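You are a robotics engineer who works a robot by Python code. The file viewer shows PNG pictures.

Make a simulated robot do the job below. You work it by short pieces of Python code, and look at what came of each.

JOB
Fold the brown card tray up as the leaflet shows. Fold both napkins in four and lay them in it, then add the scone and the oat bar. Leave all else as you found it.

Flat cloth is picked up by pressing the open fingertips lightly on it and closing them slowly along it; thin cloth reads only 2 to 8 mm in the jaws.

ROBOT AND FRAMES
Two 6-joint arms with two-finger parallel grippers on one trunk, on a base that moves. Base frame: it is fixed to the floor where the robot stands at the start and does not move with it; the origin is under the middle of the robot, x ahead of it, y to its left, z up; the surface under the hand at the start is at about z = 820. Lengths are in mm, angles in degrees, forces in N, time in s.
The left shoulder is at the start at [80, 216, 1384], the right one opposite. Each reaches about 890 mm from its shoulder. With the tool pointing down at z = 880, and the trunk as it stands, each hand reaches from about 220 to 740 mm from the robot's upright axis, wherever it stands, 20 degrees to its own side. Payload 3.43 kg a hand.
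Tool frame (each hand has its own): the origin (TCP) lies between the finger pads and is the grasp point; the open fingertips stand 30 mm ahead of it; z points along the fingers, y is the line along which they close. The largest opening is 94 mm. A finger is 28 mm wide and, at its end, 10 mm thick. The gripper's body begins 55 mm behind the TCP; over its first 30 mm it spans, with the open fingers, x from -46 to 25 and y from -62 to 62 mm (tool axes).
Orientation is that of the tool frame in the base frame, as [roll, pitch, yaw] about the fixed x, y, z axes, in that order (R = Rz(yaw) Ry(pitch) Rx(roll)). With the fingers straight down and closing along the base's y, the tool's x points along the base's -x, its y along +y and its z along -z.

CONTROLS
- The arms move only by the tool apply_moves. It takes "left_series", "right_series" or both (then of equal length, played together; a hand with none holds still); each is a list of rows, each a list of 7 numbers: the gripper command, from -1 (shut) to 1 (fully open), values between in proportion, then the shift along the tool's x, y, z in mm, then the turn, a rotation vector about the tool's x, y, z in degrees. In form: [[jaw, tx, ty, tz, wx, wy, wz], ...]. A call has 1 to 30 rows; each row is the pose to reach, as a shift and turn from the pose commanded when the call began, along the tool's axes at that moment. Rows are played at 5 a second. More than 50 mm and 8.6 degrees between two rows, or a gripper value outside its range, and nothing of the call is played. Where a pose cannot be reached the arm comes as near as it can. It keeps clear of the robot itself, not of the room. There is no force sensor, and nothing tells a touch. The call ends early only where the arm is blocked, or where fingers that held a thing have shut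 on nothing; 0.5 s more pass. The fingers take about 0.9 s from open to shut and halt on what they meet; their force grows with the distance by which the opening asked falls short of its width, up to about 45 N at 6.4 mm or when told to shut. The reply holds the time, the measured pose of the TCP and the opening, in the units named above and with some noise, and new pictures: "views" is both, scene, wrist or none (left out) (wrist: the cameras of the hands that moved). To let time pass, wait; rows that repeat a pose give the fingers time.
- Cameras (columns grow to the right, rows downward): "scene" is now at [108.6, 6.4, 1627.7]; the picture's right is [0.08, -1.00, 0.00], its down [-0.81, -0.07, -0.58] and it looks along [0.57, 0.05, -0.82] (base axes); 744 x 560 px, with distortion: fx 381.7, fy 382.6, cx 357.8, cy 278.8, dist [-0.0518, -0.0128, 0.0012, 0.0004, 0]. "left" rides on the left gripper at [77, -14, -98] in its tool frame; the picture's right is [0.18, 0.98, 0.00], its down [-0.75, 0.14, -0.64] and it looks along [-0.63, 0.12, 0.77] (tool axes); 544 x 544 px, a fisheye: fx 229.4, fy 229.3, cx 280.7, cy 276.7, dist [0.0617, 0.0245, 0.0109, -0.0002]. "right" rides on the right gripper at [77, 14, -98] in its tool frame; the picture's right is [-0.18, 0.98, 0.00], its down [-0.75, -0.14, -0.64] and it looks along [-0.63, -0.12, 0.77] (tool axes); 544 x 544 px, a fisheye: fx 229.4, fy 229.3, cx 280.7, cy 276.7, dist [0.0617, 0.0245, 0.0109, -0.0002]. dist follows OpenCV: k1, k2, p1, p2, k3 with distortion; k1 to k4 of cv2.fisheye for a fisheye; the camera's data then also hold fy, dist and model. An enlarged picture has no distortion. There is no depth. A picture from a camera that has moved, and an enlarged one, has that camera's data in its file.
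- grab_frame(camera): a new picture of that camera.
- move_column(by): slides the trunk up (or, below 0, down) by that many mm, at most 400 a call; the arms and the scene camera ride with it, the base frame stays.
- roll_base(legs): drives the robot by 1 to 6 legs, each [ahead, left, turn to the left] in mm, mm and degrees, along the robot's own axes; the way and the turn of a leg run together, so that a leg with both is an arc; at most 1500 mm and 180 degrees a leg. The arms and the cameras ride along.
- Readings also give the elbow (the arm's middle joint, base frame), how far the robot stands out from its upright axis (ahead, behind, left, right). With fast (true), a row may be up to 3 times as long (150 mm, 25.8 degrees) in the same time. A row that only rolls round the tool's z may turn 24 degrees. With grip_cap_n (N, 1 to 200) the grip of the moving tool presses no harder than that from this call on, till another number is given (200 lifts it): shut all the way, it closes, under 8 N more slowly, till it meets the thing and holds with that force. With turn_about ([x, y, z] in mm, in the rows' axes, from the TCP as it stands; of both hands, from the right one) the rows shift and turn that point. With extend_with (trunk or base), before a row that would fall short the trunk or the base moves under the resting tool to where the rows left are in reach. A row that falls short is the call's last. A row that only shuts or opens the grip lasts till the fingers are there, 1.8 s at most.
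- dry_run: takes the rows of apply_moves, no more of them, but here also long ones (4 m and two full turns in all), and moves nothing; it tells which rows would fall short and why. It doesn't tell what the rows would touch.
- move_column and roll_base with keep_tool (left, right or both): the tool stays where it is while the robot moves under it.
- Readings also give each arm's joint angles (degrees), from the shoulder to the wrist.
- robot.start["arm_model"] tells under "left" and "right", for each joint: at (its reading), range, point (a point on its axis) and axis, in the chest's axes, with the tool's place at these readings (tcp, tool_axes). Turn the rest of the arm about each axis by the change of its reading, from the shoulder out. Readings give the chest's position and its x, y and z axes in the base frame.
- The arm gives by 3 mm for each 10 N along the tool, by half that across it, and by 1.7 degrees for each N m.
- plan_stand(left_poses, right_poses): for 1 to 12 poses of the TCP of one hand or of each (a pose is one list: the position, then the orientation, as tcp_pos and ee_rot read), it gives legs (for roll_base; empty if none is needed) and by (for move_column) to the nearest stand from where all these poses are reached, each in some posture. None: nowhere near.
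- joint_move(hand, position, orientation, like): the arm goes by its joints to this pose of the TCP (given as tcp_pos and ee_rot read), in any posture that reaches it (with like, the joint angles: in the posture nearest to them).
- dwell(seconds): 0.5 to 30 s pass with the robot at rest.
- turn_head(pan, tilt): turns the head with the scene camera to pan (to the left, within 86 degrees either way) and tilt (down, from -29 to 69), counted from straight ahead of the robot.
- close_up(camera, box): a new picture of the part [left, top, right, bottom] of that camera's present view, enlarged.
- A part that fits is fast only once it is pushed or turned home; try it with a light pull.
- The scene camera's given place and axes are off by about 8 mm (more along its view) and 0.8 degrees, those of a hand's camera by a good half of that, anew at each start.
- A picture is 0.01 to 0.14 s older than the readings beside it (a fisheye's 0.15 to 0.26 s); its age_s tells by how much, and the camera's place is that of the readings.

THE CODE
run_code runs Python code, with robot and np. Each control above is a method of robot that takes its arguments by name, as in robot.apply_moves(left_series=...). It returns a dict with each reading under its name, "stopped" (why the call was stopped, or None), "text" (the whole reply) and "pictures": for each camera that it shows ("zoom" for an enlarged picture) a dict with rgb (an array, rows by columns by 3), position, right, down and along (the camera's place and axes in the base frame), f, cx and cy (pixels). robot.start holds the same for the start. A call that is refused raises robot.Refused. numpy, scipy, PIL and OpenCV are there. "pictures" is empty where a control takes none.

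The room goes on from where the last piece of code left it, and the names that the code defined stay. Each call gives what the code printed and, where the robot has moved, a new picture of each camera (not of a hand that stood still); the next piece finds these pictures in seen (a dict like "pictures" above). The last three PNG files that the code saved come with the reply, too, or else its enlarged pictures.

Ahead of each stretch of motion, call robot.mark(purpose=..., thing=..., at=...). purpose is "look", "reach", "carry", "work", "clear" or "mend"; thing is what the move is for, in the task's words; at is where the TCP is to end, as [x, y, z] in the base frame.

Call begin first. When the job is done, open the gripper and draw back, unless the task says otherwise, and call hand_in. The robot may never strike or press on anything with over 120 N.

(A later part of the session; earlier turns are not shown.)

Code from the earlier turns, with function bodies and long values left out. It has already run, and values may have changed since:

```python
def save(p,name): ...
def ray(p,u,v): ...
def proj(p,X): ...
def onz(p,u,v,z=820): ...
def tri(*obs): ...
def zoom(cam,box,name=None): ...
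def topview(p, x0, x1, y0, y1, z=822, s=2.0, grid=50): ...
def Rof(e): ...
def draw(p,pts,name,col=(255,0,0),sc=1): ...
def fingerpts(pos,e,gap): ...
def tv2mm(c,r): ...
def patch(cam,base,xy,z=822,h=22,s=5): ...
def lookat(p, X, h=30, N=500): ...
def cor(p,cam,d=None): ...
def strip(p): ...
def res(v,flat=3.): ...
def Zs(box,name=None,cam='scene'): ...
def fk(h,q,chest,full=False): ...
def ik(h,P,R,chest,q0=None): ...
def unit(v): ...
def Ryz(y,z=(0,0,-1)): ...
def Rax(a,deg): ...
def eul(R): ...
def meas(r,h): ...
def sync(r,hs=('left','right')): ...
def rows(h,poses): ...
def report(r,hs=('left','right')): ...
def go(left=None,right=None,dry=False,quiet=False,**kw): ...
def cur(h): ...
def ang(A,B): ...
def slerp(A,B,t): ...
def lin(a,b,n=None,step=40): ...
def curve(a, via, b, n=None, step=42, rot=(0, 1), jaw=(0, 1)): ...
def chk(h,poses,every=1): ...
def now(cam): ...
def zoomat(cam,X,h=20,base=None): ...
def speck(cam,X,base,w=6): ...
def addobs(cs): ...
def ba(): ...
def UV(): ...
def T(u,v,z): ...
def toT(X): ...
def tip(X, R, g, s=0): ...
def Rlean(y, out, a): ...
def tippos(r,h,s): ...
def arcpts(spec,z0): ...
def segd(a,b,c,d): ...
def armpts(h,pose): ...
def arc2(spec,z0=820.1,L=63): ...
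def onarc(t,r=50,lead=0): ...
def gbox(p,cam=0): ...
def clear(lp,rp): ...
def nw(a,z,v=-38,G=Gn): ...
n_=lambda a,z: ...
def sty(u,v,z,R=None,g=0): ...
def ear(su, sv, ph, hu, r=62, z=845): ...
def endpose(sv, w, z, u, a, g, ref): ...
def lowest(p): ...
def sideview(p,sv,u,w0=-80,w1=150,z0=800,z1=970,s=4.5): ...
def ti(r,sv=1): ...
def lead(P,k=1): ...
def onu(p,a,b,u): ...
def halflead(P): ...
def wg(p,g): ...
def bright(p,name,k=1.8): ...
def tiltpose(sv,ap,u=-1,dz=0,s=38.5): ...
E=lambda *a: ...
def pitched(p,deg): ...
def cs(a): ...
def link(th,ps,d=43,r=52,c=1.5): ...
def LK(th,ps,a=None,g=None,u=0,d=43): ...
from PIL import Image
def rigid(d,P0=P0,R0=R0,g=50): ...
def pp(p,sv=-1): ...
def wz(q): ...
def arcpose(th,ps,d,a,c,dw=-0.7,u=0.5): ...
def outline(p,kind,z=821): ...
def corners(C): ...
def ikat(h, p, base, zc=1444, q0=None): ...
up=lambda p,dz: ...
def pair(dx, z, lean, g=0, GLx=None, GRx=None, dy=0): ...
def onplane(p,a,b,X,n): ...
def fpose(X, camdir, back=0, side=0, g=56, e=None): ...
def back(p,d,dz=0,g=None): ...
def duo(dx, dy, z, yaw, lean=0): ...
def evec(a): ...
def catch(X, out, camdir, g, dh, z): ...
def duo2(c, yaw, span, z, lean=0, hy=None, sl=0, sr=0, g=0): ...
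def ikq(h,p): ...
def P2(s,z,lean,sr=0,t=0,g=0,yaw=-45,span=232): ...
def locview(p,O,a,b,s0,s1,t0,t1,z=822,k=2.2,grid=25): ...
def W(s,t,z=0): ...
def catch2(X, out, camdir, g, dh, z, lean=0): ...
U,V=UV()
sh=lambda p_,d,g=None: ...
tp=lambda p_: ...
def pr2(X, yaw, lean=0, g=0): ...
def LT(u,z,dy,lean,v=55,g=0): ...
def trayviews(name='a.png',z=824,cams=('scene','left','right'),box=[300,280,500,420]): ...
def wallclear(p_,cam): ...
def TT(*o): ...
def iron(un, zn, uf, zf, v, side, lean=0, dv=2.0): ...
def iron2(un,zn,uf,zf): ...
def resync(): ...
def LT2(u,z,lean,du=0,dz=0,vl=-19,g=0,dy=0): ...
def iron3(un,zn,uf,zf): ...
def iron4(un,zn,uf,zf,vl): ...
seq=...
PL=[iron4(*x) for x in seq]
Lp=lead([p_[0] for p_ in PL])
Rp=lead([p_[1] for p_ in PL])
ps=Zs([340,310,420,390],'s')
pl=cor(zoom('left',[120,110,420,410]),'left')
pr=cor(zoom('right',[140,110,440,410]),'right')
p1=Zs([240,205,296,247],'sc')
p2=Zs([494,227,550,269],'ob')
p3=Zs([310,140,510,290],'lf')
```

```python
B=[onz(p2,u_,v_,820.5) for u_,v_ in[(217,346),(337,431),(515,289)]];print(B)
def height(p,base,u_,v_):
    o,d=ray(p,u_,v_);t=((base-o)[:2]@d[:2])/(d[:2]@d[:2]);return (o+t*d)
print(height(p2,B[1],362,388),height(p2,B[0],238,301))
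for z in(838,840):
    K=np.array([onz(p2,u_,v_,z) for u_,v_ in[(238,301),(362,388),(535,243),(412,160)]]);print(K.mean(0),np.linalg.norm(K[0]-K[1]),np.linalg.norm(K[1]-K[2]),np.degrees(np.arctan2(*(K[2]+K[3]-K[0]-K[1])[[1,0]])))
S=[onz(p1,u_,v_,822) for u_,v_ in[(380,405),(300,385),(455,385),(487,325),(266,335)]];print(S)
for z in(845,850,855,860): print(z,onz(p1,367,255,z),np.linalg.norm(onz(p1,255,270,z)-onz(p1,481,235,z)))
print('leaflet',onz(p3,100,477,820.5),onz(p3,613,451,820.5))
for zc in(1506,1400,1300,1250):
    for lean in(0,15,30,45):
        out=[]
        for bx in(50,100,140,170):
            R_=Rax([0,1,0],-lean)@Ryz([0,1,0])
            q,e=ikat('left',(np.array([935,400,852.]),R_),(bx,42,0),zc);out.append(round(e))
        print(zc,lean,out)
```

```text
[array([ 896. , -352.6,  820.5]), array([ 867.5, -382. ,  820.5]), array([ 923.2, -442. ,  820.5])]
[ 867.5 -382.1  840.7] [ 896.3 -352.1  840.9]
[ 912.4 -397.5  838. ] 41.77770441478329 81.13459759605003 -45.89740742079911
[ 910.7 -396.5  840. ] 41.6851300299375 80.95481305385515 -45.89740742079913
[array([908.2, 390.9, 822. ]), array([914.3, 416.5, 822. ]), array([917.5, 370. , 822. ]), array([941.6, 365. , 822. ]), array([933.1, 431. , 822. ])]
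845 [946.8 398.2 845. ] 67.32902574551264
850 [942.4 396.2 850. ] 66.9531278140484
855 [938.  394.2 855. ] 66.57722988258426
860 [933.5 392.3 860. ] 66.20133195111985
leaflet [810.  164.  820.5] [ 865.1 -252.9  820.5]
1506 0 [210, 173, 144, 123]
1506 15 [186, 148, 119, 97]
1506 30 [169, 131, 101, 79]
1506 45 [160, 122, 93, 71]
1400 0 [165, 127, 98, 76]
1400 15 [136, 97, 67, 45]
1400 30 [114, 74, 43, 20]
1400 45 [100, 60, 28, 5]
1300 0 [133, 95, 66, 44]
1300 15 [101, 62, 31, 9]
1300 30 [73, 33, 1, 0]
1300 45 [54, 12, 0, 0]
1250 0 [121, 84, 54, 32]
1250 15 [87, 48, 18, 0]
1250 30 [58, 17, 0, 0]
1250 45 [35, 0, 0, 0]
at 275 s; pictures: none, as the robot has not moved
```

```python
def lpose(X,yaw,lean,g):
    # TCP at X; fingers lean forward along yaw; camera on the near side
    a_,b_=evec(yaw);return (np.array(X,float),Rax(b_,-lean)@Ryz(b_),g)
aS,_=evec(10);aB,_=evec(-46)
gS=lpose(np.array([940,396,859.])-11*aS,10,30,94);gB=lpose(np.array([910.5,-396.5,856.5])-14*aB,-46,30,70)
pS=lpose(T(-11,62,870),-25,30,70);pB=lpose(T(-10,-65,868),25,30,42)
for bx in(125,135,145):
  for zc in(1230,1250,1280):
    o=[]
    for h,p_ in(('left',gS),('left',up(gS,55)),('right',gB),('right',up(gB,55)),('left',pS),('left',up(pS,75)),('right',pB),('right',up(pB,75))):
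        q,e=ikat(h,p_,(bx,43,0),zc);o.append((round(e),int(q[3]),int(q[5])))
    print(bx,zc,o)
```

```text
125 1230 [(0, 40, -64), (0, 49, -73), (0, 35, -67), (0, 45, -76), (0, 141, -101), (15, 146, -114), (0, 134, -101), (6, 140, -114)]
125 1250 [(0, 36, -60), (0, 46, -70), (0, 30, -62), (0, 42, -73), (0, 139, -96), (1, 146, -114), (0, 131, -96), (0, 139, -112)]
125 1280 [(0, 25, -52), (0, 41, -65), (2, 12, -51), (0, 37, -68), (0, 135, -90), (0, 144, -107), (0, 128, -90), (0, 136, -106)]
135 1230 [(0, 46, -67), (0, 53, -76), (0, 42, -70), (0, 50, -79), (0, 143, -100), (21, 146, -114), (0, 135, -101), (7, 142, -114)]
135 1250 [(0, 42, -63), (0, 51, -73), (0, 38, -66), (0, 48, -76), (0, 140, -96), (9, 146, -114), (0, 133, -96), (0, 140, -113)]
135 1280 [(0, 35, -57), (0, 47, -68), (0, 28, -59), (0, 43, -71), (0, 136, -89), (0, 145, -106), (0, 129, -90), (0, 138, -106)]
145 1230 [(0, 51, -70), (0, 58, -78), (0, 48, -73), (0, 55, -81), (0, 144, -100), (28, 146, -114), (0, 136, -101), (8, 143, -114)]
145 1250 [(0, 48, -66), (0, 56, -75), (0, 44, -69), (0, 53, -78), (0, 141, -96), (16, 146, -114), (0, 134, -96), (0, 142, -113)]
145 1280 [(0, 42, -60), (0, 52, -70), (0, 37, -63), (0, 48, -73), (0, 137, -89), (1, 146, -106), (0, 130, -90), (0, 139, -106)]
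at 275 s; pictures: none, as the robot has not moved
```

```python
DX=135-46.0;DZ=1280-1506.3
hS=sh(gS,np.array([0,0,62])-14*aS);hB=sh(gB,np.array([0,0,62])-14*aB)
fS=sh(hS,[-DX,0,-DZ]);fB=sh(hB,[-DX,0,-DZ])
Lc=cur('left');Rc=cur('right')
Lp=[up(Lc,10),up(Lc,34)]+curve(up(Lc,34),[Lc[0]+[0,0,135]],fS,19,rot=(.1,1),jaw=(0,1))
Rp=[up(Rc,10),up(Rc,34)]+curve(up(Rc,34),[Rc[0]+[0,0,135]],fB,19,rot=(.06,1),jaw=(.2,1))
chk('left',Lp);chk('right',Rp)
print([(wallclear(p1,-14),wallclear(p2,14)) for p1,p2 in zip(Lp[:6],Rp)],[(clear(p1,p2)['grip'],clear(p1,p2)['axes']) for p1,p2 in zip(Lp[:10],Rp)])
print(max(ang(p1[1],p2[1]) for p1,p2 in zip(Rp,Rp[1:])),max(np.linalg.norm(p1[0]-p2[0]) for p1,p2 in zip(Rp,Rp[1:])))
```

```text
left n 21 worst 0.0 min [-18.   11.4   0.   55.7   0.5 -92.7 -70.2] max [ 11.4  47.4   0.   91.1  10.6 -73.2  -1. ]
right n 21 worst 0.0 min [-19.4  12.4   0.   50.4 -16.8 -93.1 -75.5] max [ 11.6  49.9   0.   91.8   3.  -75.4  34.6]
[(35, 18), (35, 20), (35, 21), (99, 99), (99, 99), (99, 99)] [(17, 121), (17, 121), (18, 121), (15, 122), (15, 127), (36, 152), (69, 188), (110, 230), (146, 274), (186, 320)]
7.897728109048225 35.86915867426289
at 275 s; pictures: none, as the robot has not moved
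```

```python
robot.mark(purpose='reach',thing='scone and oat bar',at=list(map(float,gS[0])))
r=go(left=Lp,right=Rp)
ps=Zs([285,298,430,402],'s');bright(ps,'b.png',1.6)
Image.fromarray(np.clip(locview(ps,T(0,0,0),U,V,-115,115,-160,160,z=826,k=3)*1.6,0,255).astype(np.uint8)).save('a.png')
```

```text
left at [ 826.6  392.9 1147.2] err [ 0.2  1.2 -0.1] rot err [-0.1  0.2  0.1] gap 91.8 q [11.5, 47.3, 0.0, 56.0, 0.6, -73.6, -1.0]
right at [ 801.7 -375.4 1145.5] err [-0.3  1.   0.7] rot err [-0.2 -0.1 -0.2] gap 70.0 q [11.5, 49.4, 0.0, 51.6, -17.0, -76.0, 34.6]
t 279.8 stopped None chest [47.1, 42.8, 1506.2]
at 280 s; pictures: scene, right, left, s.png, b.png, a.png
```

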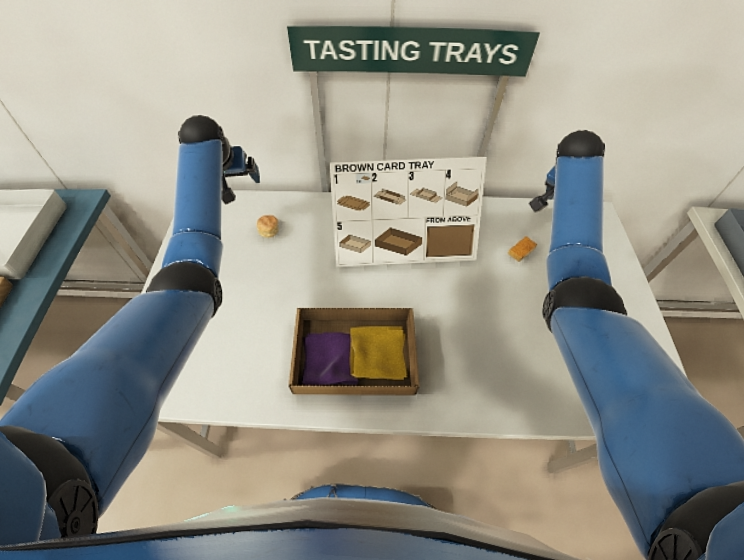

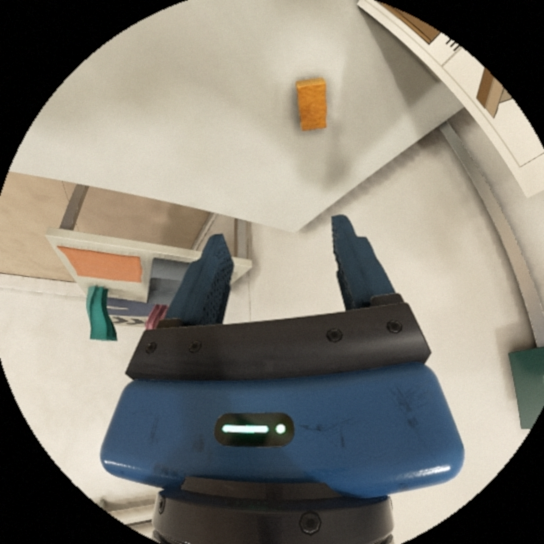

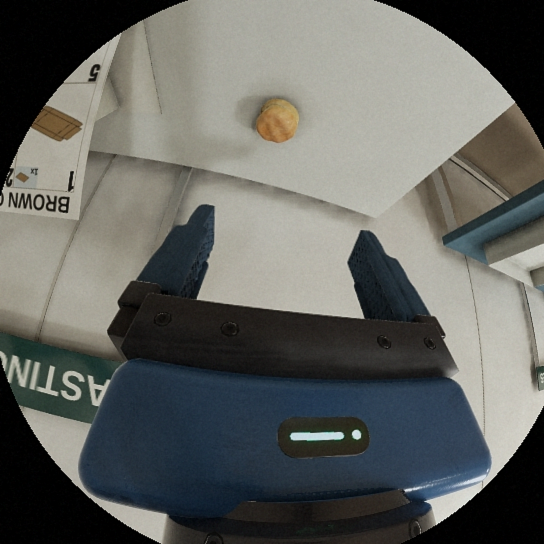

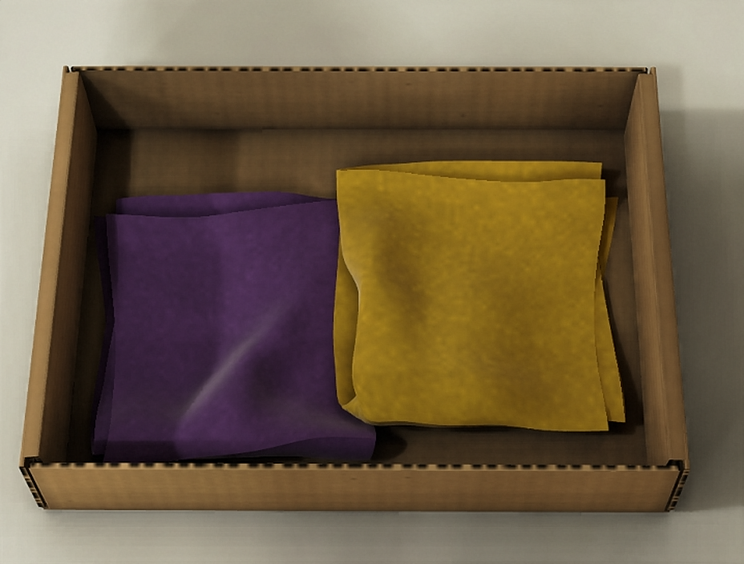

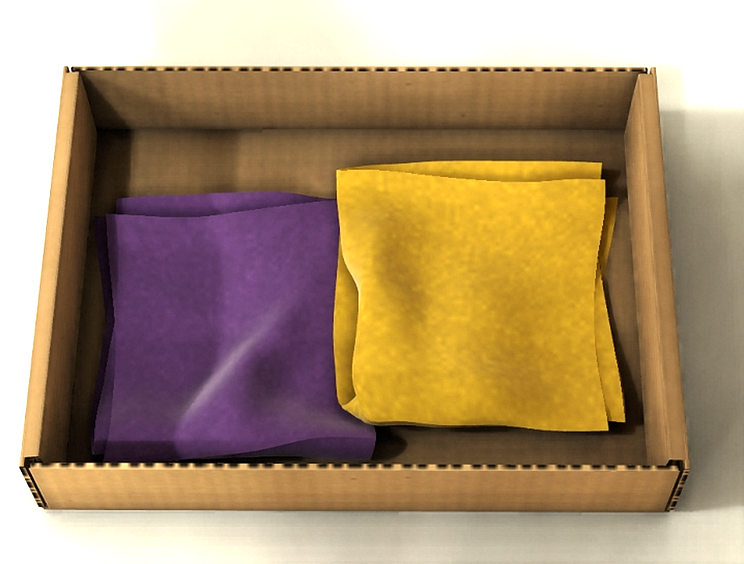

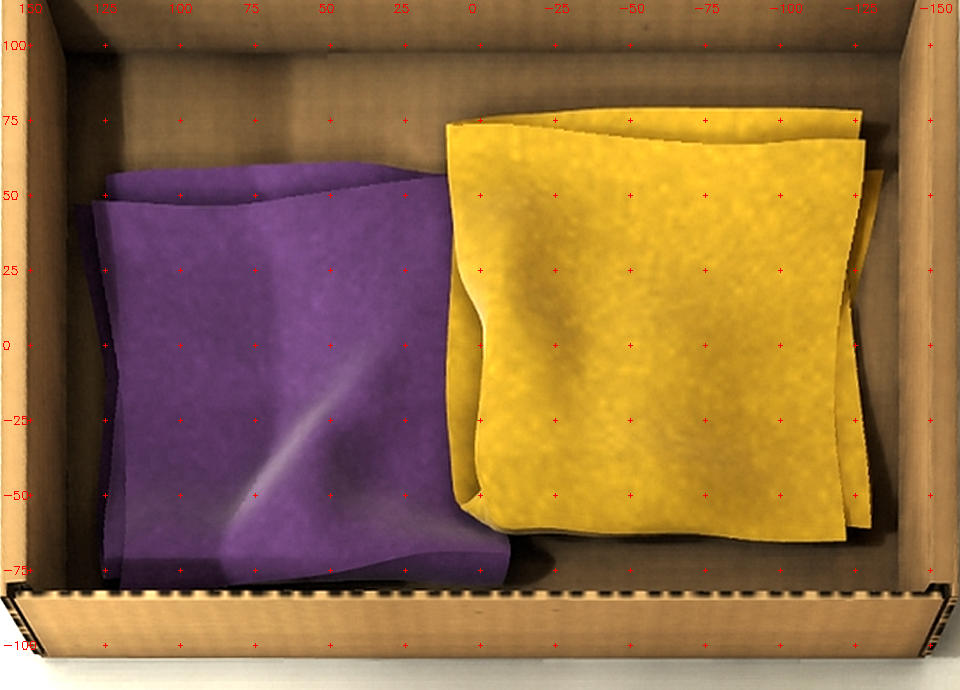

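```python
import inspect
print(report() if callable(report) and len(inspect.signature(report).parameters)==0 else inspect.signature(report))
```

```text
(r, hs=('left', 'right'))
at 280 s; pictures: none, as the robot has not moved
```

```python
print(hS[0],hB[0],gS[0],gB[0])
robot.mark(purpose="reach",thing="scone and oat bar",at=[float(x) for x in hS[0]])
r=robot.roll_base(legs=[[89,0,0]]);sync(r);report(r);print(r['stopped'],r['chest position'])
print(r['text'][:1500])
```

```text
[915.4 391.7 921. ] [ 891.  -376.4  918.5] [929.2 394.1 859. ] [ 900.8 -386.4  856.5]
left at [ 915.6  392.5 1146.6] err [0. 0. 0.] rot err [0. 0. 0.] gap 91.8 q [11.5, 47.3, 0.0, 56.2, 0.6, -73.7, -1.1]
right at [ 891.  -375.6 1144.5] err [0. 0. 0.] rot err [0. 0. 0.] gap 70.0 q [11.5, 49.4, 0.0, 51.7, -17.0, -76.0, 34.5]
t 282.1 stopped None chest [136.9, 42.3, 1506.1]
None [136.9, 42.3, 1506.1]
time_s: 282.1
left_tcp_pos: [915.6, 392.5, 1146.6]
left_ee_rot: [-179.9, 29.8, -170.0]
left_finger_gap: 91.8
left_joint angles: [11.5, 47.3, 0.0, 56.2, 0.6, -73.7, -1.1]
left_elbow: [502.0, 314.0, 1288.0]
right_tcp_pos: [891.0, -375.6, 1144.5]
right_ee_rot: [-179.8, 30.1, 134.1]
right_finger_gap: 70.0
right_joint angles: [11.5, 49.4, 0.0, 51.7, -17.0, -76.0, 34.5]
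right_elbow: [506.0, -236.0, 1298.0]
trunk travel left (down, up): [-838.0, 2.0]
robot x, y, heading: [133.1, 41.4, -0.3]
stands out: [810.0, 400.0, 420.0, 460.0]
chest position: [136.9, 42.3, 1506.1]
chest axes: [[1.0, -0.0066, -0.0014], [0.0066, 1.0, 0.0], [0.0014, 0.0, 1.0]]
head pan, tilt: [4.7, 54.8]
at 282 s; pictures: scene, right, left
```

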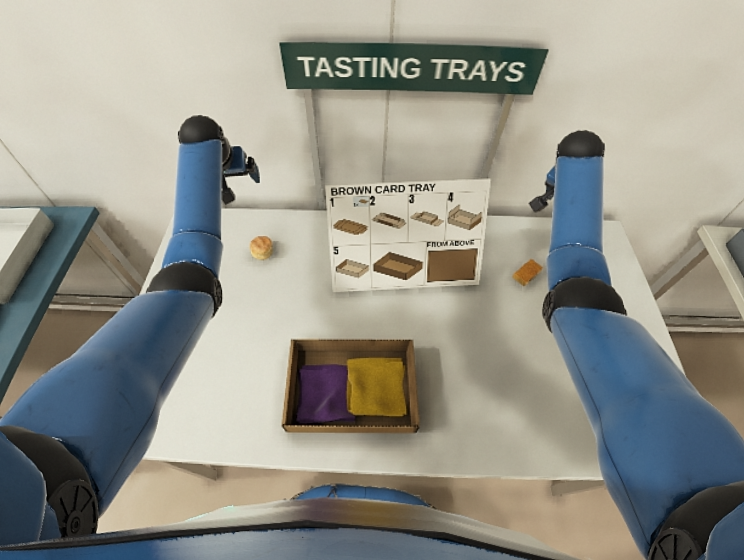

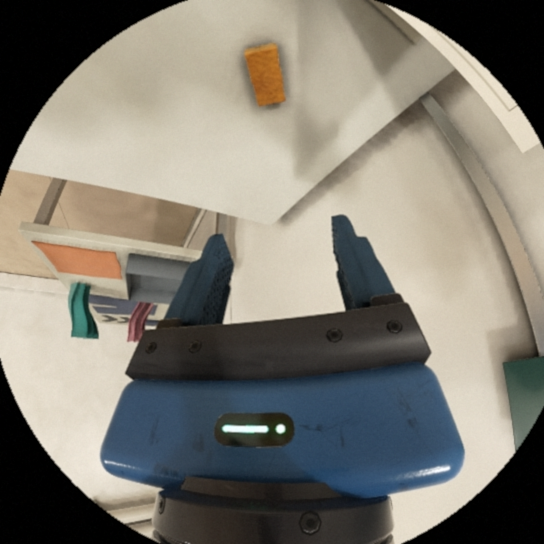

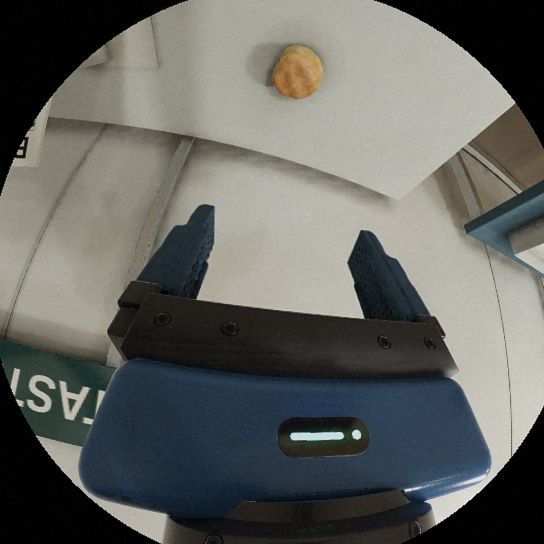

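```python
P0={h:cor(now(h),h) for h in ('left','right')}
r=robot.move_column(by=-226);sync(r);report(r);print(r['stopped'],r['chest position'])
P1={h:cor(now(h),h) for h in ('left','right')}
```

```text
left at [914.1 392.2 922.4] err [0. 0. 0.] rot err [0. 0. 0.] gap 91.8 q [11.5, 47.3, 0.0, 56.3, 0.6, -73.8, -1.1]
right at [ 889.5 -375.9  920.5] err [0. 0. 0.] rot err [0. 0. 0.] gap 70.0 q [11.5, 49.4, 0.0, 51.7, -17.0, -76.1, 34.5]
t 285.4 stopped None chest [134.8, 42.3, 1280.1]
None [134.8, 42.3, 1280.1]
at 285 s; pictures: scene, right, left
```

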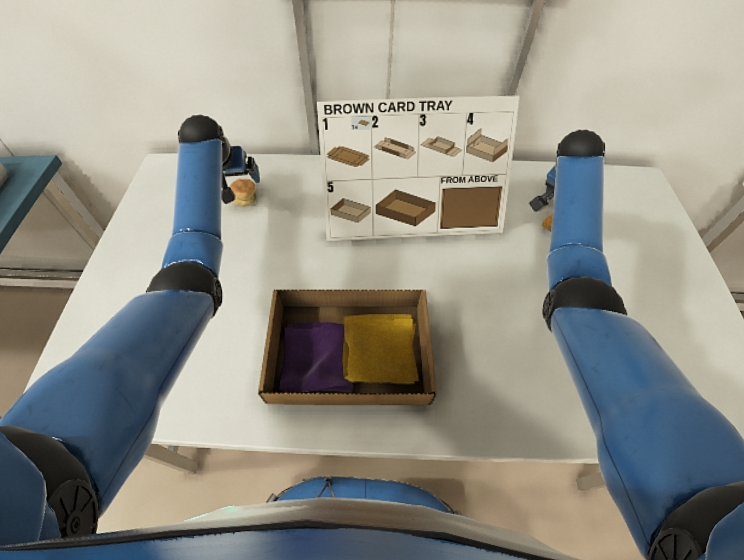

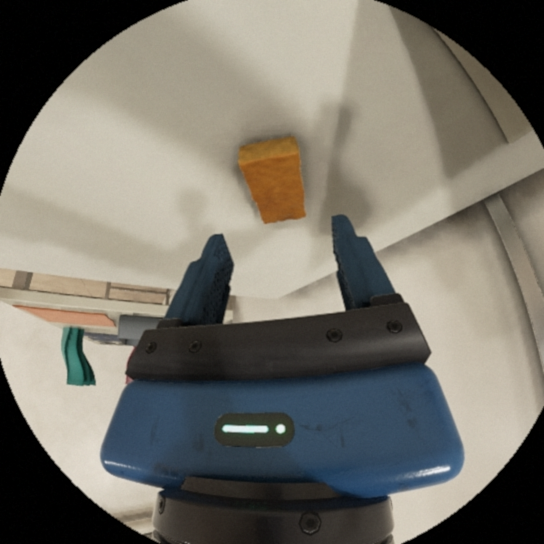

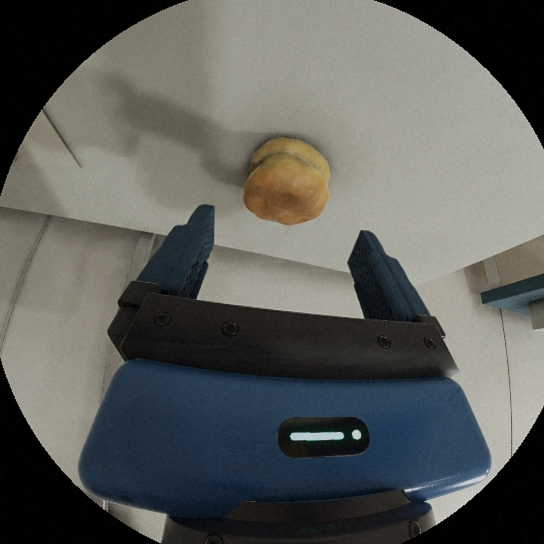

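```python
zl=Zs([226,120,346,240],'zl','left');zr=Zs([215,120,335,240],'zr','right')
print(zl['rgb'].shape)
```

```text
(544, 544, 3)
at 285 s; pictures: zl.png, zr.png
```

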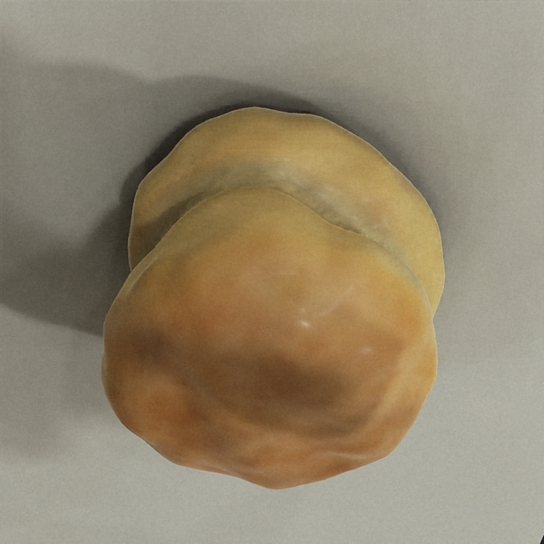

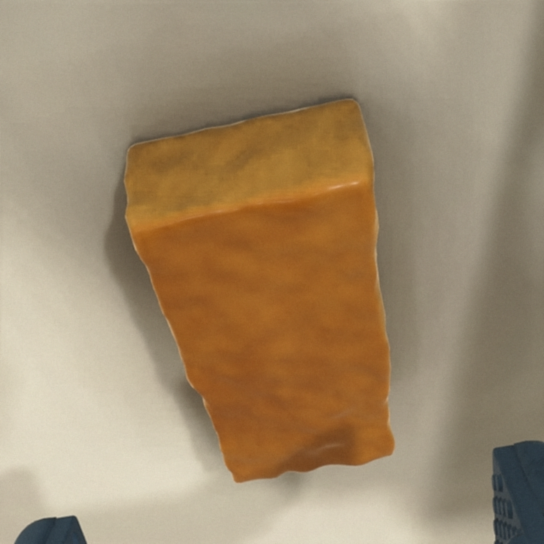

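```python
aS,bS=evec(10);aB,bB=evec(-46)
print('bar bottom',[onz(zr,*q,z=821).round(1) for q in [(128,146),(357,99)]])
for z in (838,840,842,844):
    C=np.array([onz(zr,*q,z=z) for q in [(130,232),(372,184),(394,454),(236,481)]])
    d=(C[2]+C[3]-C[0]-C[1])/2
    print(z,C[:,:2].round(1).tolist(),'c',C.mean(0).round(1),'len',np.linalg.norm(d).round(1),'dir',np.degrees(np.arctan2(d[1],d[0])).round(1),'w',np.linalg.norm(C[0]-C[1]).round(1),np.linalg.norm(C[2]-C[3]).round(1))
def circ(Q):
    A=np.c_[2*Q[:,:2],np.ones(len(Q))];s=np.linalg.lstsq(A,(Q[:,:2]**2).sum(1),rcond=None)[0];return s[:2].round(1),np.sqrt(s[2]+s[0]**2+s[1]**2).round(1)
low=[(128,255),(137,187),(185,132),(255,107),(320,117),(390,165),(430,210),(444,265)]
top=[(104,330),(102,375),(125,425),(180,465),(275,489),(385,458),(425,400),(437,365),(432,315)]
for z in (822,826,830): print('low',z,circ(np.array([onz(zl,*q,z=z) for q in low])))
for z in (846,850,854,858): print('top',z,circ(np.array([onz(zl,*q,z=z) for q in top])))
ims=[locview(P0['left'],[940,396],aS,bS,-60,60,-60,60,z=850,k=4),locview(P1['left'],[940,396],aS,bS,-60,60,-60,60,z=850,k=4)]
ims2=[locview(P0['right'],[910.5,-396.5],aB,bB,-60,60,-60,60,z=841,k=4),locview(P1['right'],[910.5,-396.5],aB,bB,-60,60,-60,60,z=841,k=4)]
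Image.fromarray(np.vstack([np.hstack(ims),np.hstack(ims2)])).save('a.png')
```

```text
bar bottom [array([ 868.2, -383.9,  821. ]), array([ 898.6, -354.8,  821. ])]
838 [[869.8, -386.9], [901.1, -356.6], [957.2, -414.8], [927.2, -444.9]] c [ 913.8 -400.8  838. ] len 81.2 dir -45.7 w 43.6 42.5
840 [[869.0, -385.3], [899.9, -355.4], [955.1, -412.7], [925.6, -442.4]] c [ 912.4 -399.   840. ] len 79.9 dir -45.7 w 43.0 41.8
842 [[868.3, -383.7], [898.6, -354.3], [952.9, -410.7], [923.9, -439.9]] c [ 910.9 -397.1  842. ] len 78.7 dir -45.7 w 42.3 41.2
844 [[867.5, -382.1], [897.4, -353.1], [950.8, -408.6], [922.2, -437.4]] c [ 909.5 -395.3  844. ] len 77.5 dir -45.7 w 41.6 40.5
low 822 (array([943.3, 396.5]), np.float64(33.4))
low 826 (array([939.7, 395.4]), np.float64(32.5))
low 830 (array([936.2, 394.4]), np.float64(31.7))
top 846 (array([953.8, 399.3]), np.float64(36.6))
top 850 (array([949.2, 398. ]), np.float64(35.4))
top 854 (array([944.7, 396.6]), np.float64(34.3))
top 858 (array([940.1, 395.3]), np.float64(33.1))
at 285 s; pictures: a.png
```

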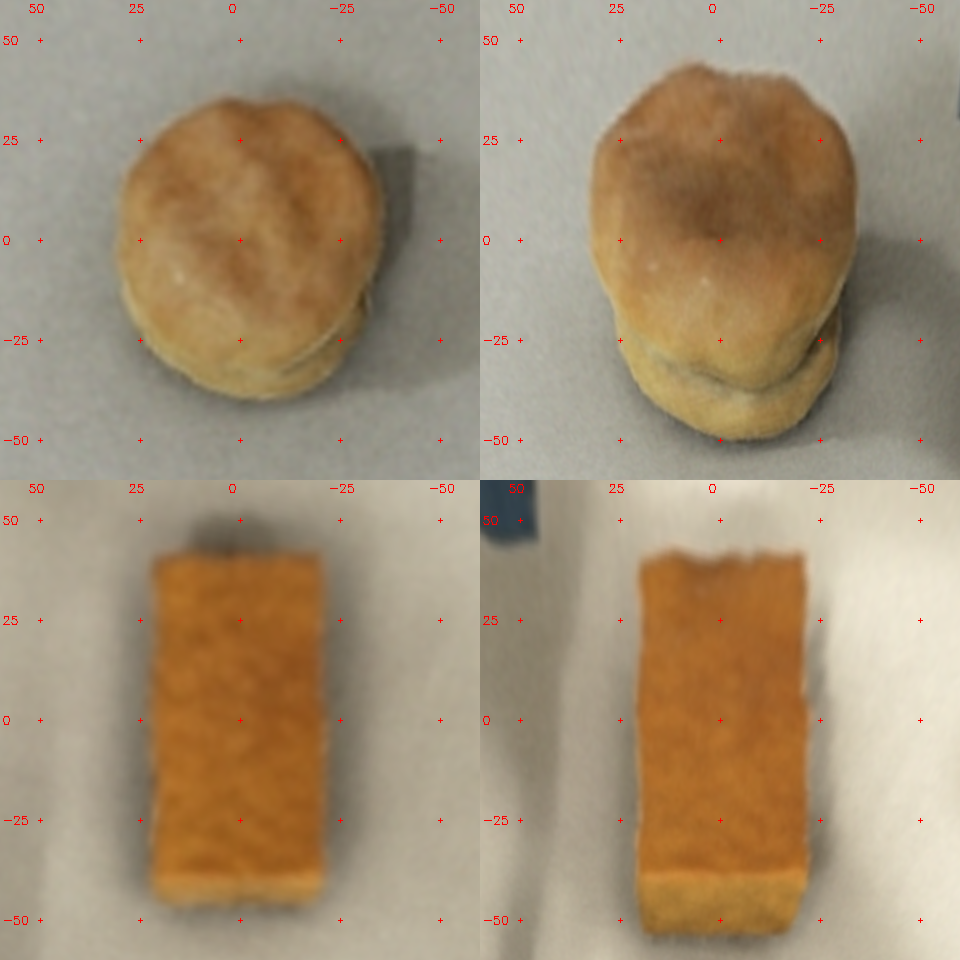

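```python
gS=lpose(np.array([941,395,859.])-11*aS,10,30,94)
gB=lpose(np.array([911.2,-397.6,856.5])-14*aB,-45.8,30,70)
L=curve(cur('left'),[],gS,n=4);R_=curve(cur('right'),[],gB,n=4)
chk('left',L);chk('right',R_)
robot.mark(purpose="reach",thing="scone and oat bar",at=[float(x) for x in gS[0]])
r=go(left=L+[wg(gS,0)],right=R_+[wg(gB,0)],grip_cap_n=10)
print(r['text'][:600])
```

```text
left n 4 worst 0.0 min [ 11.3  47.8   0.   35.3   0.5 -70.9  -1.1] max [ 11.5  52.2   0.   52.9   0.6 -57.5  -1.1]
right n 4 worst 0.0 min [ 11.7  50.1   0.   26.3 -18.7 -73.2  35.1] max [ 12.4  56.4   0.   48.1 -17.  -58.3  39.4]
left at [930.4 393.3 858.1] err [ 0.2  0.2 -0.9] rot err [-0.  0. -0.] gap 60.5 q [11.3, 52.1, 0.0, 35.5, 0.6, -57.5, -1.1]
right at [ 901.8 -387.2  855.8] err [ 0.3  0.3 -0.7] rot err [-0.3 -0.  -0.3] gap 42.8 q [12.3, 56.4, 0.0, 26.3, -19.1, -58.3, 39.9]
t 289.5 stopped None chest [135.0, 42.3, 1280.0]
time_s: 289.5
left_tcp_pos: [930.4, 393.3, 858.1]
left_ee_rot: [-180.0, 30.0, -170.0]
left_finger_gap: 60.5
left_joint angles: [11.3, 52.1, 0.0, 35.5, 0.6, -57.5, -1.1]
left_elbow: [519.0, 316.0, 1087.0]
right_tcp_pos: [901.8, -387.2, 855.8]
right_ee_rot: [-179.8, 30.2, 134.0]
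right_finger_gap: 42.8
right_joint angles: [12.3, 56.4, 0.0, 26.3, -19.1, -58.3, 39.9]
right_elbow: [528.0, -245.0, 1111.0]
left joints allow a turn about the tool's z of: [170.0, -170.0]
right joints allow a turn about the tool's z of: [130.0, -210.0]
trunk travel left (down, up): [-612.0, 228.0]
robot x, y, heading: [1
at 290 s; pictures: scene, right, left
```

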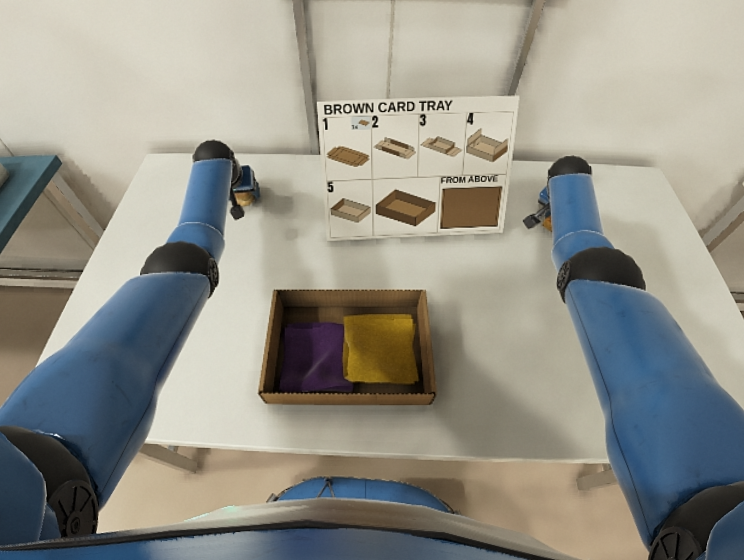

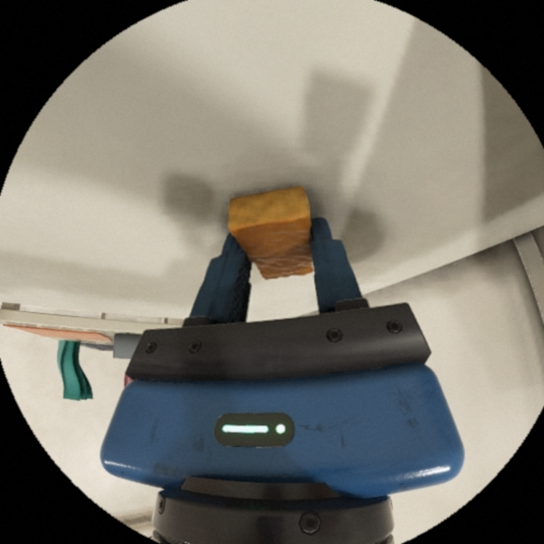

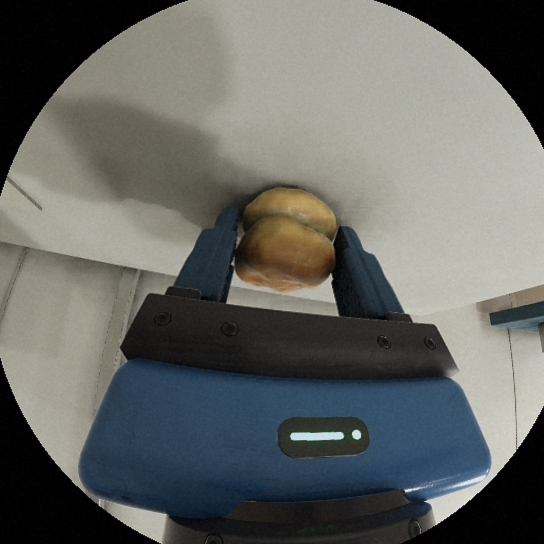

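```python
s=Zs([245,275,455,420],'s')
im=locview(s,T(0,0,0),U,V,-130,130,-170,170,z=828,k=2.6)
Image.fromarray(np.clip(im*1.4,0,255).astype(np.uint8)).save('a.png')
for nm,(u,v) in dict(a=(-100,140),b=(100,140),c=(100,-140),d=(-100,-140)).items(): print(nm,proj(s,T(u,v,886)).round(0))
```

```text
a [[ 65. 435.]]
b [[118.  78.]]
c [[621.  79.]]
d [[658. 438.]]
at 290 s; pictures: s.png, a.png
```

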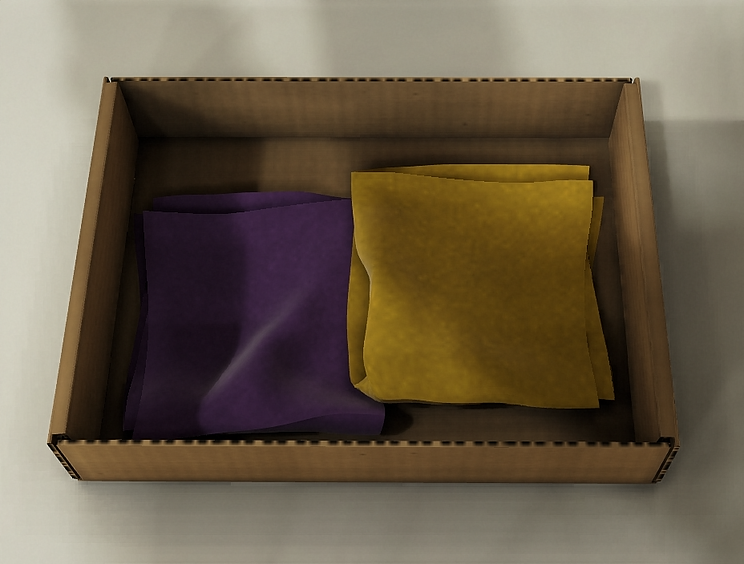

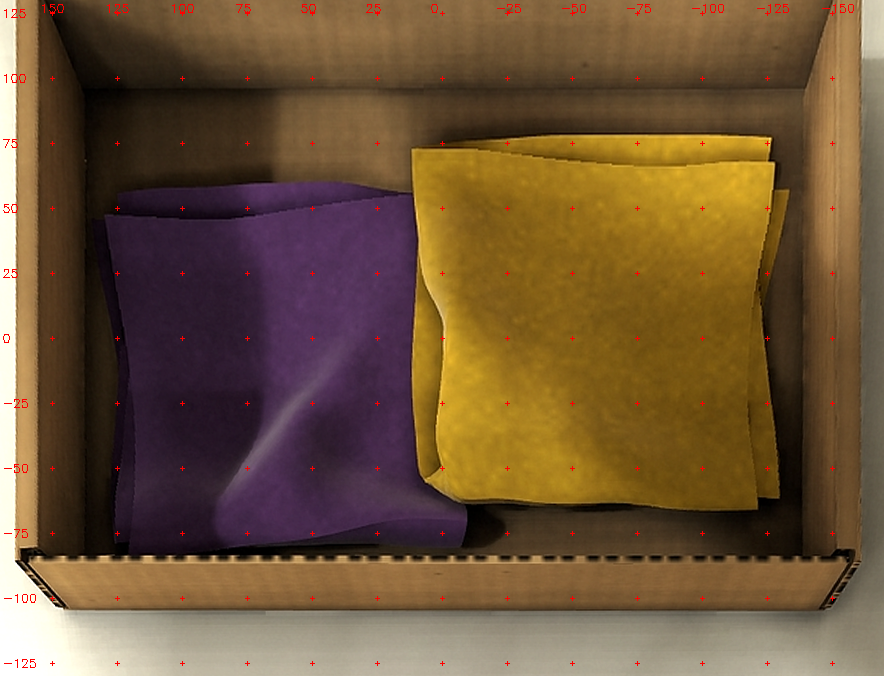

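```python
yS,yB=-25,25
pS=lpose(T(0,67,867)-11*evec(yS)[0],yS,30,0)
pB=lpose(T(5,-62,863)-14*evec(yB)[0],yB,30,0)
for h,p_,c_,g in(('left',pS,-14,84),('right',pB,14,64)):
    for dz in (0,40,75,90):
        q,e=ikat(h,up(p_,dz),(135,42.3,-.3),1280);print(h,dz,np.round(q,1),round(e,1),wallclear(wg(up(p_,dz),g),c_))
# left carry
a=cur('left')
Lc=curve(a,[a[0]+[-10,0,95],np.array([700,300,960.]),pS[0]+[15,15,88]],up(pS,30),step=44,rot=(.1,.8))
b=cur('right')
wB=lpose([650,-215,950],0,30,0)
Rc=curve(b,[b[0]+[-10,0,90],np.array([760,-365,955.])],wB,n=len(Lc),rot=(.1,1))
chk('left',Lc);chk('right',Rc)
for l_,r_ in zip(Lc,Rc):
    c=l_[0]+11*evec(np.degrees(np.arctan2(l_[1][1,2],l_[1][0,2])))[0]
    print(l_[0].round(),np.round(toT(c)-[0,0,38]),r_[0].round(),clear(wg(l_,61),wg(r_,43)))
```

```text
left 0 [-13.5 -17.8   0.  136.6   5.6 -89.3  -9.8] 0.0 -1
left 40 [-13.5 -14.3   0.  141.9   5.6 -98.1  -8.9] 0.0 19
left 75 [ -13.5  -10.1    0.   146.     5.8 -106.4   -8.1] 0.0 99
left 90 [ -13.5   -7.5    0.   147.     6.  -110.2   -7.7] 3.0 99
right 0 [-34.2  -9.1   0.  128.5  -4.5 -89.8   7.8] 0.0 -40
right 40 [-34.2  -5.8   0.  133.5  -4.5 -97.9   7.1] 0.0 31
right 75 [ -34.2   -2.1    0.   137.2   -4.6 -105.4    6.5] 0.0 99
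right 90 [ -34.2   -0.2    0.   138.6   -4.7 -108.7    6.3] 0.0 99
left n 17 worst 0.0 min [ -13.4  -15.4    0.    41.9    0.5 -110.2  -15.7] max [ 11.9  50.6   0.  143.9  11.6 -62.5  -1. ]
right n 17 worst 0.0 min [   6.6    8.2    0.    33.3  -17.8 -105.7   -5.1] max [ 16.2  54.2   0.  127.4   3.6 -62.8  37.7]
[928. 393. 878.] [421. 277. 840.] [ 900. -388.  870.] {'axes': 431, 'grip': 576, 'ik': (0.0, 0.0)}
[926. 393. 903.] [419. 277. 865.] [ 898. -388.  886.] {'axes': 431, 'grip': 579, 'ik': (0.0, 0.0)}
[915. 390. 929.] [408. 274. 891.] [ 896. -387.  906.] {'axes': 431, 'grip': 583, 'ik': (0.0, 0.0)}
[889. 379. 945.] [381. 265. 907.] [ 887. -386.  926.] {'axes': 431, 'grip': 579, 'ik': (0.0, 0.0)}
[856. 366. 953.] [348. 253. 915.] [ 868. -383.  941.] {'axes': 431, 'grip': 570, 'ik': (0.0, 0.0)}
[821. 351. 957.] [312. 240. 919.] [ 843. -379.  949.] {'axes': 431, 'grip': 559, 'ik': (0.0, 0.0)}
[784. 335. 958.] [274. 226. 920.] [ 816. -374.  951.] {'axes': 431, 'grip': 545, 'ik': (0.0, 0.0)}
[747. 317. 958.] [235. 210. 920.] [ 790. -365.  953.] {'axes': 431, 'grip': 524, 'ik': (0.0, 0.0)}
[710. 298. 959.] [197. 193. 921.] [ 765. -351.  953.] {'axes': 431, 'grip': 497, 'ik': (0.0, 0.0)}
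[675. 277. 959.] [161. 174. 921.] [ 743. -333.  953.] {'axes': 431, 'grip': 464, 'ik': (0.0, 0.0)}
[642. 255. 958.] [125. 153. 920.] [ 724. -314.  953.] {'axes': 431, 'grip': 428, 'ik': (0.0, 0.0)}
[611. 232. 957.] [ 93. 132. 919.] [ 707. -293.  953.] {'axes': 431, 'grip': 391, 'ik': (0.0, 0.0)}
[582. 210. 954.] [ 63. 112. 916.] [ 693. -273.  952.] {'axes': 431, 'grip': 357, 'ik': (0.0, 0.0)}
[557. 190. 949.] [ 36.  94. 911.] [ 680. -255.  951.] {'axes': 431, 'grip': 328, 'ik': (0.0, 0.0)}
[536. 174. 936.] [ 14.  79. 898.] [ 668. -239.  951.] {'axes': 407, 'grip': 303, 'ik': (0.0, 0.0)}
[527. 166. 915.] [  5.  71. 877.] [ 658. -226.  950.] {'axes': 395, 'grip': 288, 'ik': (0.0, 0.0)}
[523. 161. 897.] [ -0.  67. 859.] [ 650. -215.  950.] {'axes': 388, 'grip': 279, 'ik': (0.0, 0.0)}
at 290 s; pictures: none, as the robot has not moved
```

```python
def gbox2(p,cam):
    g=[]
    for (x0,x1,y0,y1,z0,z1) in [(-14,14,-p[2]/2-14,-p[2]/2,-30,30),(-14,14,p[2]/2,p[2]/2+14,-30,30),(-20,20,-p[2]/2-18,p[2]/2+18,-55,-28),(-46,25,-64,64,-110,-52),(25,100,cam-22,cam+22,-122,-82),(-42,42,-42,42,-200,-110)]:
        g.append(np.array(np.meshgrid(np.linspace(x0,x1,20),np.linspace(y0,y1,14),np.linspace(z0,z1,10))).reshape(3,-1).T)
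    return [x@p[1].T+p[0] for x in g]
O_=T(0,0,0)
def walld(p,cam):
    out=[]
    for G in gbox2(p,cam):
        Q=np.c_[(G-O_)@U,(G-O_)@V,G[:,2]];d=1e9
        for lo,hi in [((-104,-154,820),(-100,154,886)),((100,-154,820),(104,154,886)),((-104,140,820),(104,154,886)),((-104,-154,820),(104,-140,886))]:
            d=min(d,np.linalg.norm(np.maximum(0,np.maximum(np.array(lo)-Q,Q-np.array(hi))),axis=1).min())
        out.append(round(d))
    return out
for y in (-25,-15,-5):
  for u in (0,-8):
    p_=lpose(T(u,67,866)-11*evec(y)[0],y,30,82);print('S',y,u,walld(p_,-14),np.round(ikat('left',up(p_,75),(135,42.3,-.3),1280)[0]))
for y in (25,15,4):
  for u in (5,-2):
    p_=lpose(T(u,-62,862)-14*evec(y)[0],y,30,62);print('B',y,u,walld(p_,14),np.round(ikat('right',up(p_,75),(135,42.3,-.3),1280)[0]))
```

```text
S -25 0 [40, 6, 0, 13, 8, 54] [ -14.  -10.    0.  146.    6. -106.   -8.]
S -25 -8 [32, 6, 0, 13, 13, 54] [ -14.  -11.    0.  147.    5. -106.   -8.]
S -15 0 [46, 9, 3, 13, 14, 54] [ -19.  -10.    0.  146.   -2. -106.    3.]
S -15 -8 [38, 9, 3, 13, 18, 54] [ -20.  -12.    0.  147.   -2. -106.    4.]
S -5 0 [54, 13, 8, 13, 17, 54] [ -24.  -10.    0.  146.  -10. -107.   14.]
S -5 -8 [46, 13, 8, 13, 21, 54] [ -25.  -11.    0.  147.  -10. -107.   14.]
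B 25 5 [21, 50, 14, 9, 8, 50] [ -34.   -2.    0.  137.   -5. -105.    7.]
B 25 -2 [21, 43, 14, 9, 12, 50] [ -35.   -3.    0.  138.   -5. -105.    7.]
B 15 5 [26, 56, 20, 9, 12, 50] [ -38.   -1.    0.  136.  -12. -106.   17.]
B 15 -2 [26, 49, 20, 9, 15, 50] [ -39.   -2.    0.  137.  -12. -107.   17.]
B 4 5 [33, 64, 29, 16, 14, 50] [ -42.    0.    0.  134.  -19. -109.   28.]
B 4 -2 [33, 57, 29, 16, 17, 50] [ -43.   -1.    0.  135.  -19. -109.   28.]
at 290 s; pictures: none, as the robot has not moved
```

```python
yS,yB=-4,3.9
pS=lpose(T(-3,64,867)-11*evec(yS)[0],yS,30,0)
pB=lpose(T(2,-62,864)-14*evec(yB)[0],yB,30,0)
a=cur('left')
Lc=curve(a,[a[0]+[-10,0,95],np.array([700,300,960.]),pS[0]+[12,10,88]],up(pS,22),step=44,rot=(.1,.8))
Lc+=[up(pS,8),pS]
b=cur('right')
wB=lpose([635,-205,950],yB,30,0)
Rc=curve(b,[b[0]+[-10,0,90],np.array([760,-365,955.])],wB,n=len(Lc),rot=(.1,1))
chk('left',Lc);chk('right',Rc)
print([min(walld(wg(p_,61),-14)) for p_ in Lc[-9:]],clear(wg(Lc[-1],84),wg(Rc[-1],43)))
print([np.round(toT(p_[0]+11*evec(yS)[0])-[0,0,38.7]).tolist() for p_ in Lc[-9:]])
robot.mark(purpose="carry",thing="scone (and oat bar)",at=[float(x) for x in pS[0]])
r=go(left=Lc,right=Rc)
print(r['chest position'])
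```

```text
left n 19 worst 0.0 min [ -25.1  -17.5    0.    42.1  -10.6 -109.    -3.8] max [ 11.5  50.6   0.  143.8   2.4 -62.7  18.7]
right n 19 worst 0.0 min [   6.4    6.1    0.    32.8  -17.9 -106.6   -7.7] max [ 16.4  54.3   0.  130.1   5.5 -62.5  37.8]
[39, 38, 35, 29, 27, 27, 28, 22, 14] {'axes': 358, 'grip': 253, 'ik': (0.0, 0.0)}
[[118.0, 148.0, 919.0], [86.0, 126.0, 918.0], [56.0, 105.0, 915.0], [28.0, 86.0, 908.0], [8.0, 72.0, 893.0], [1.0, 67.0, 870.0], [-3.0, 64.0, 850.0], [-3.0, 64.0, 836.0], [-3.0, 64.0, 828.0]]
left at [519.6 154.2 865.9] err [ 0.6 -0.2 -1.1] rot err [ 0.1  0.2 -0.1] gap 54.7 q [-25.1, -17.4, 0.0, 136.2, -10.6, -90.8, 18.6]
right at [ 635.1 -204.5  949.2] err [ 0.1  0.5 -0.8] rot err [-0.3 -0.1 -0.1] gap 42.8 q [6.2, 5.9, 0.0, 130.2, 5.2, -106.4, -7.7]
t 293.9 stopped None chest [135.2, 42.1, 1280.0]
[135.2, 42.1, 1280.0]
at 294 s; pictures: scene, right, left
```

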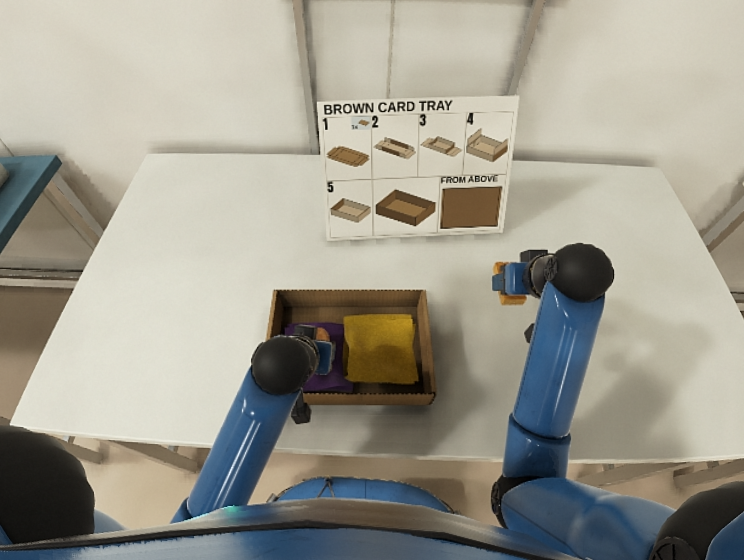

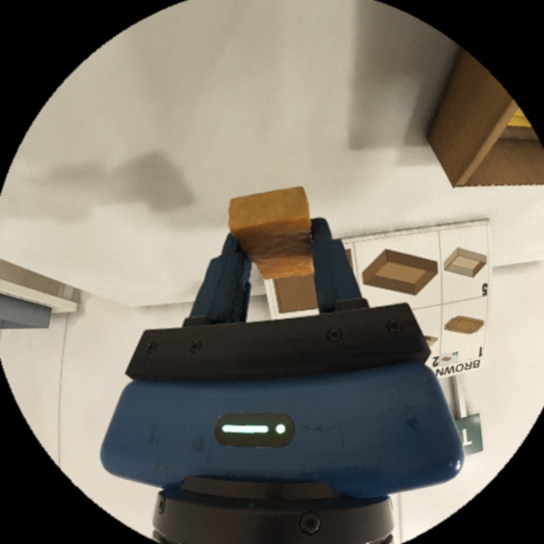

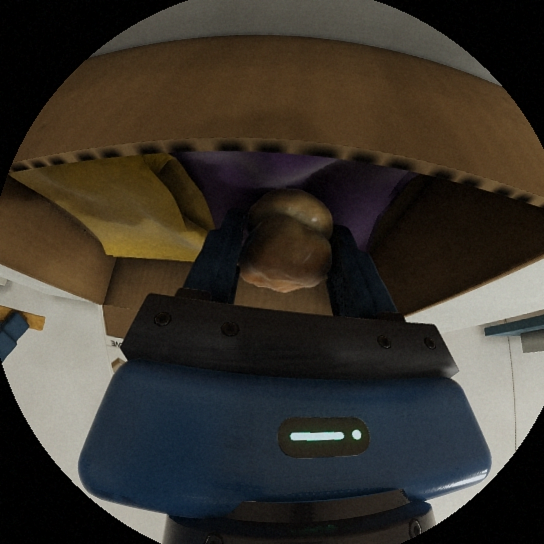

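```python
z=Zs([215,165,360,310],'zl','left')
Image.fromarray(np.clip(z['rgb']*2.2,0,255).astype(np.uint8)).save('zl.png')
```

```text
at 294 s; pictures: zl.png
```

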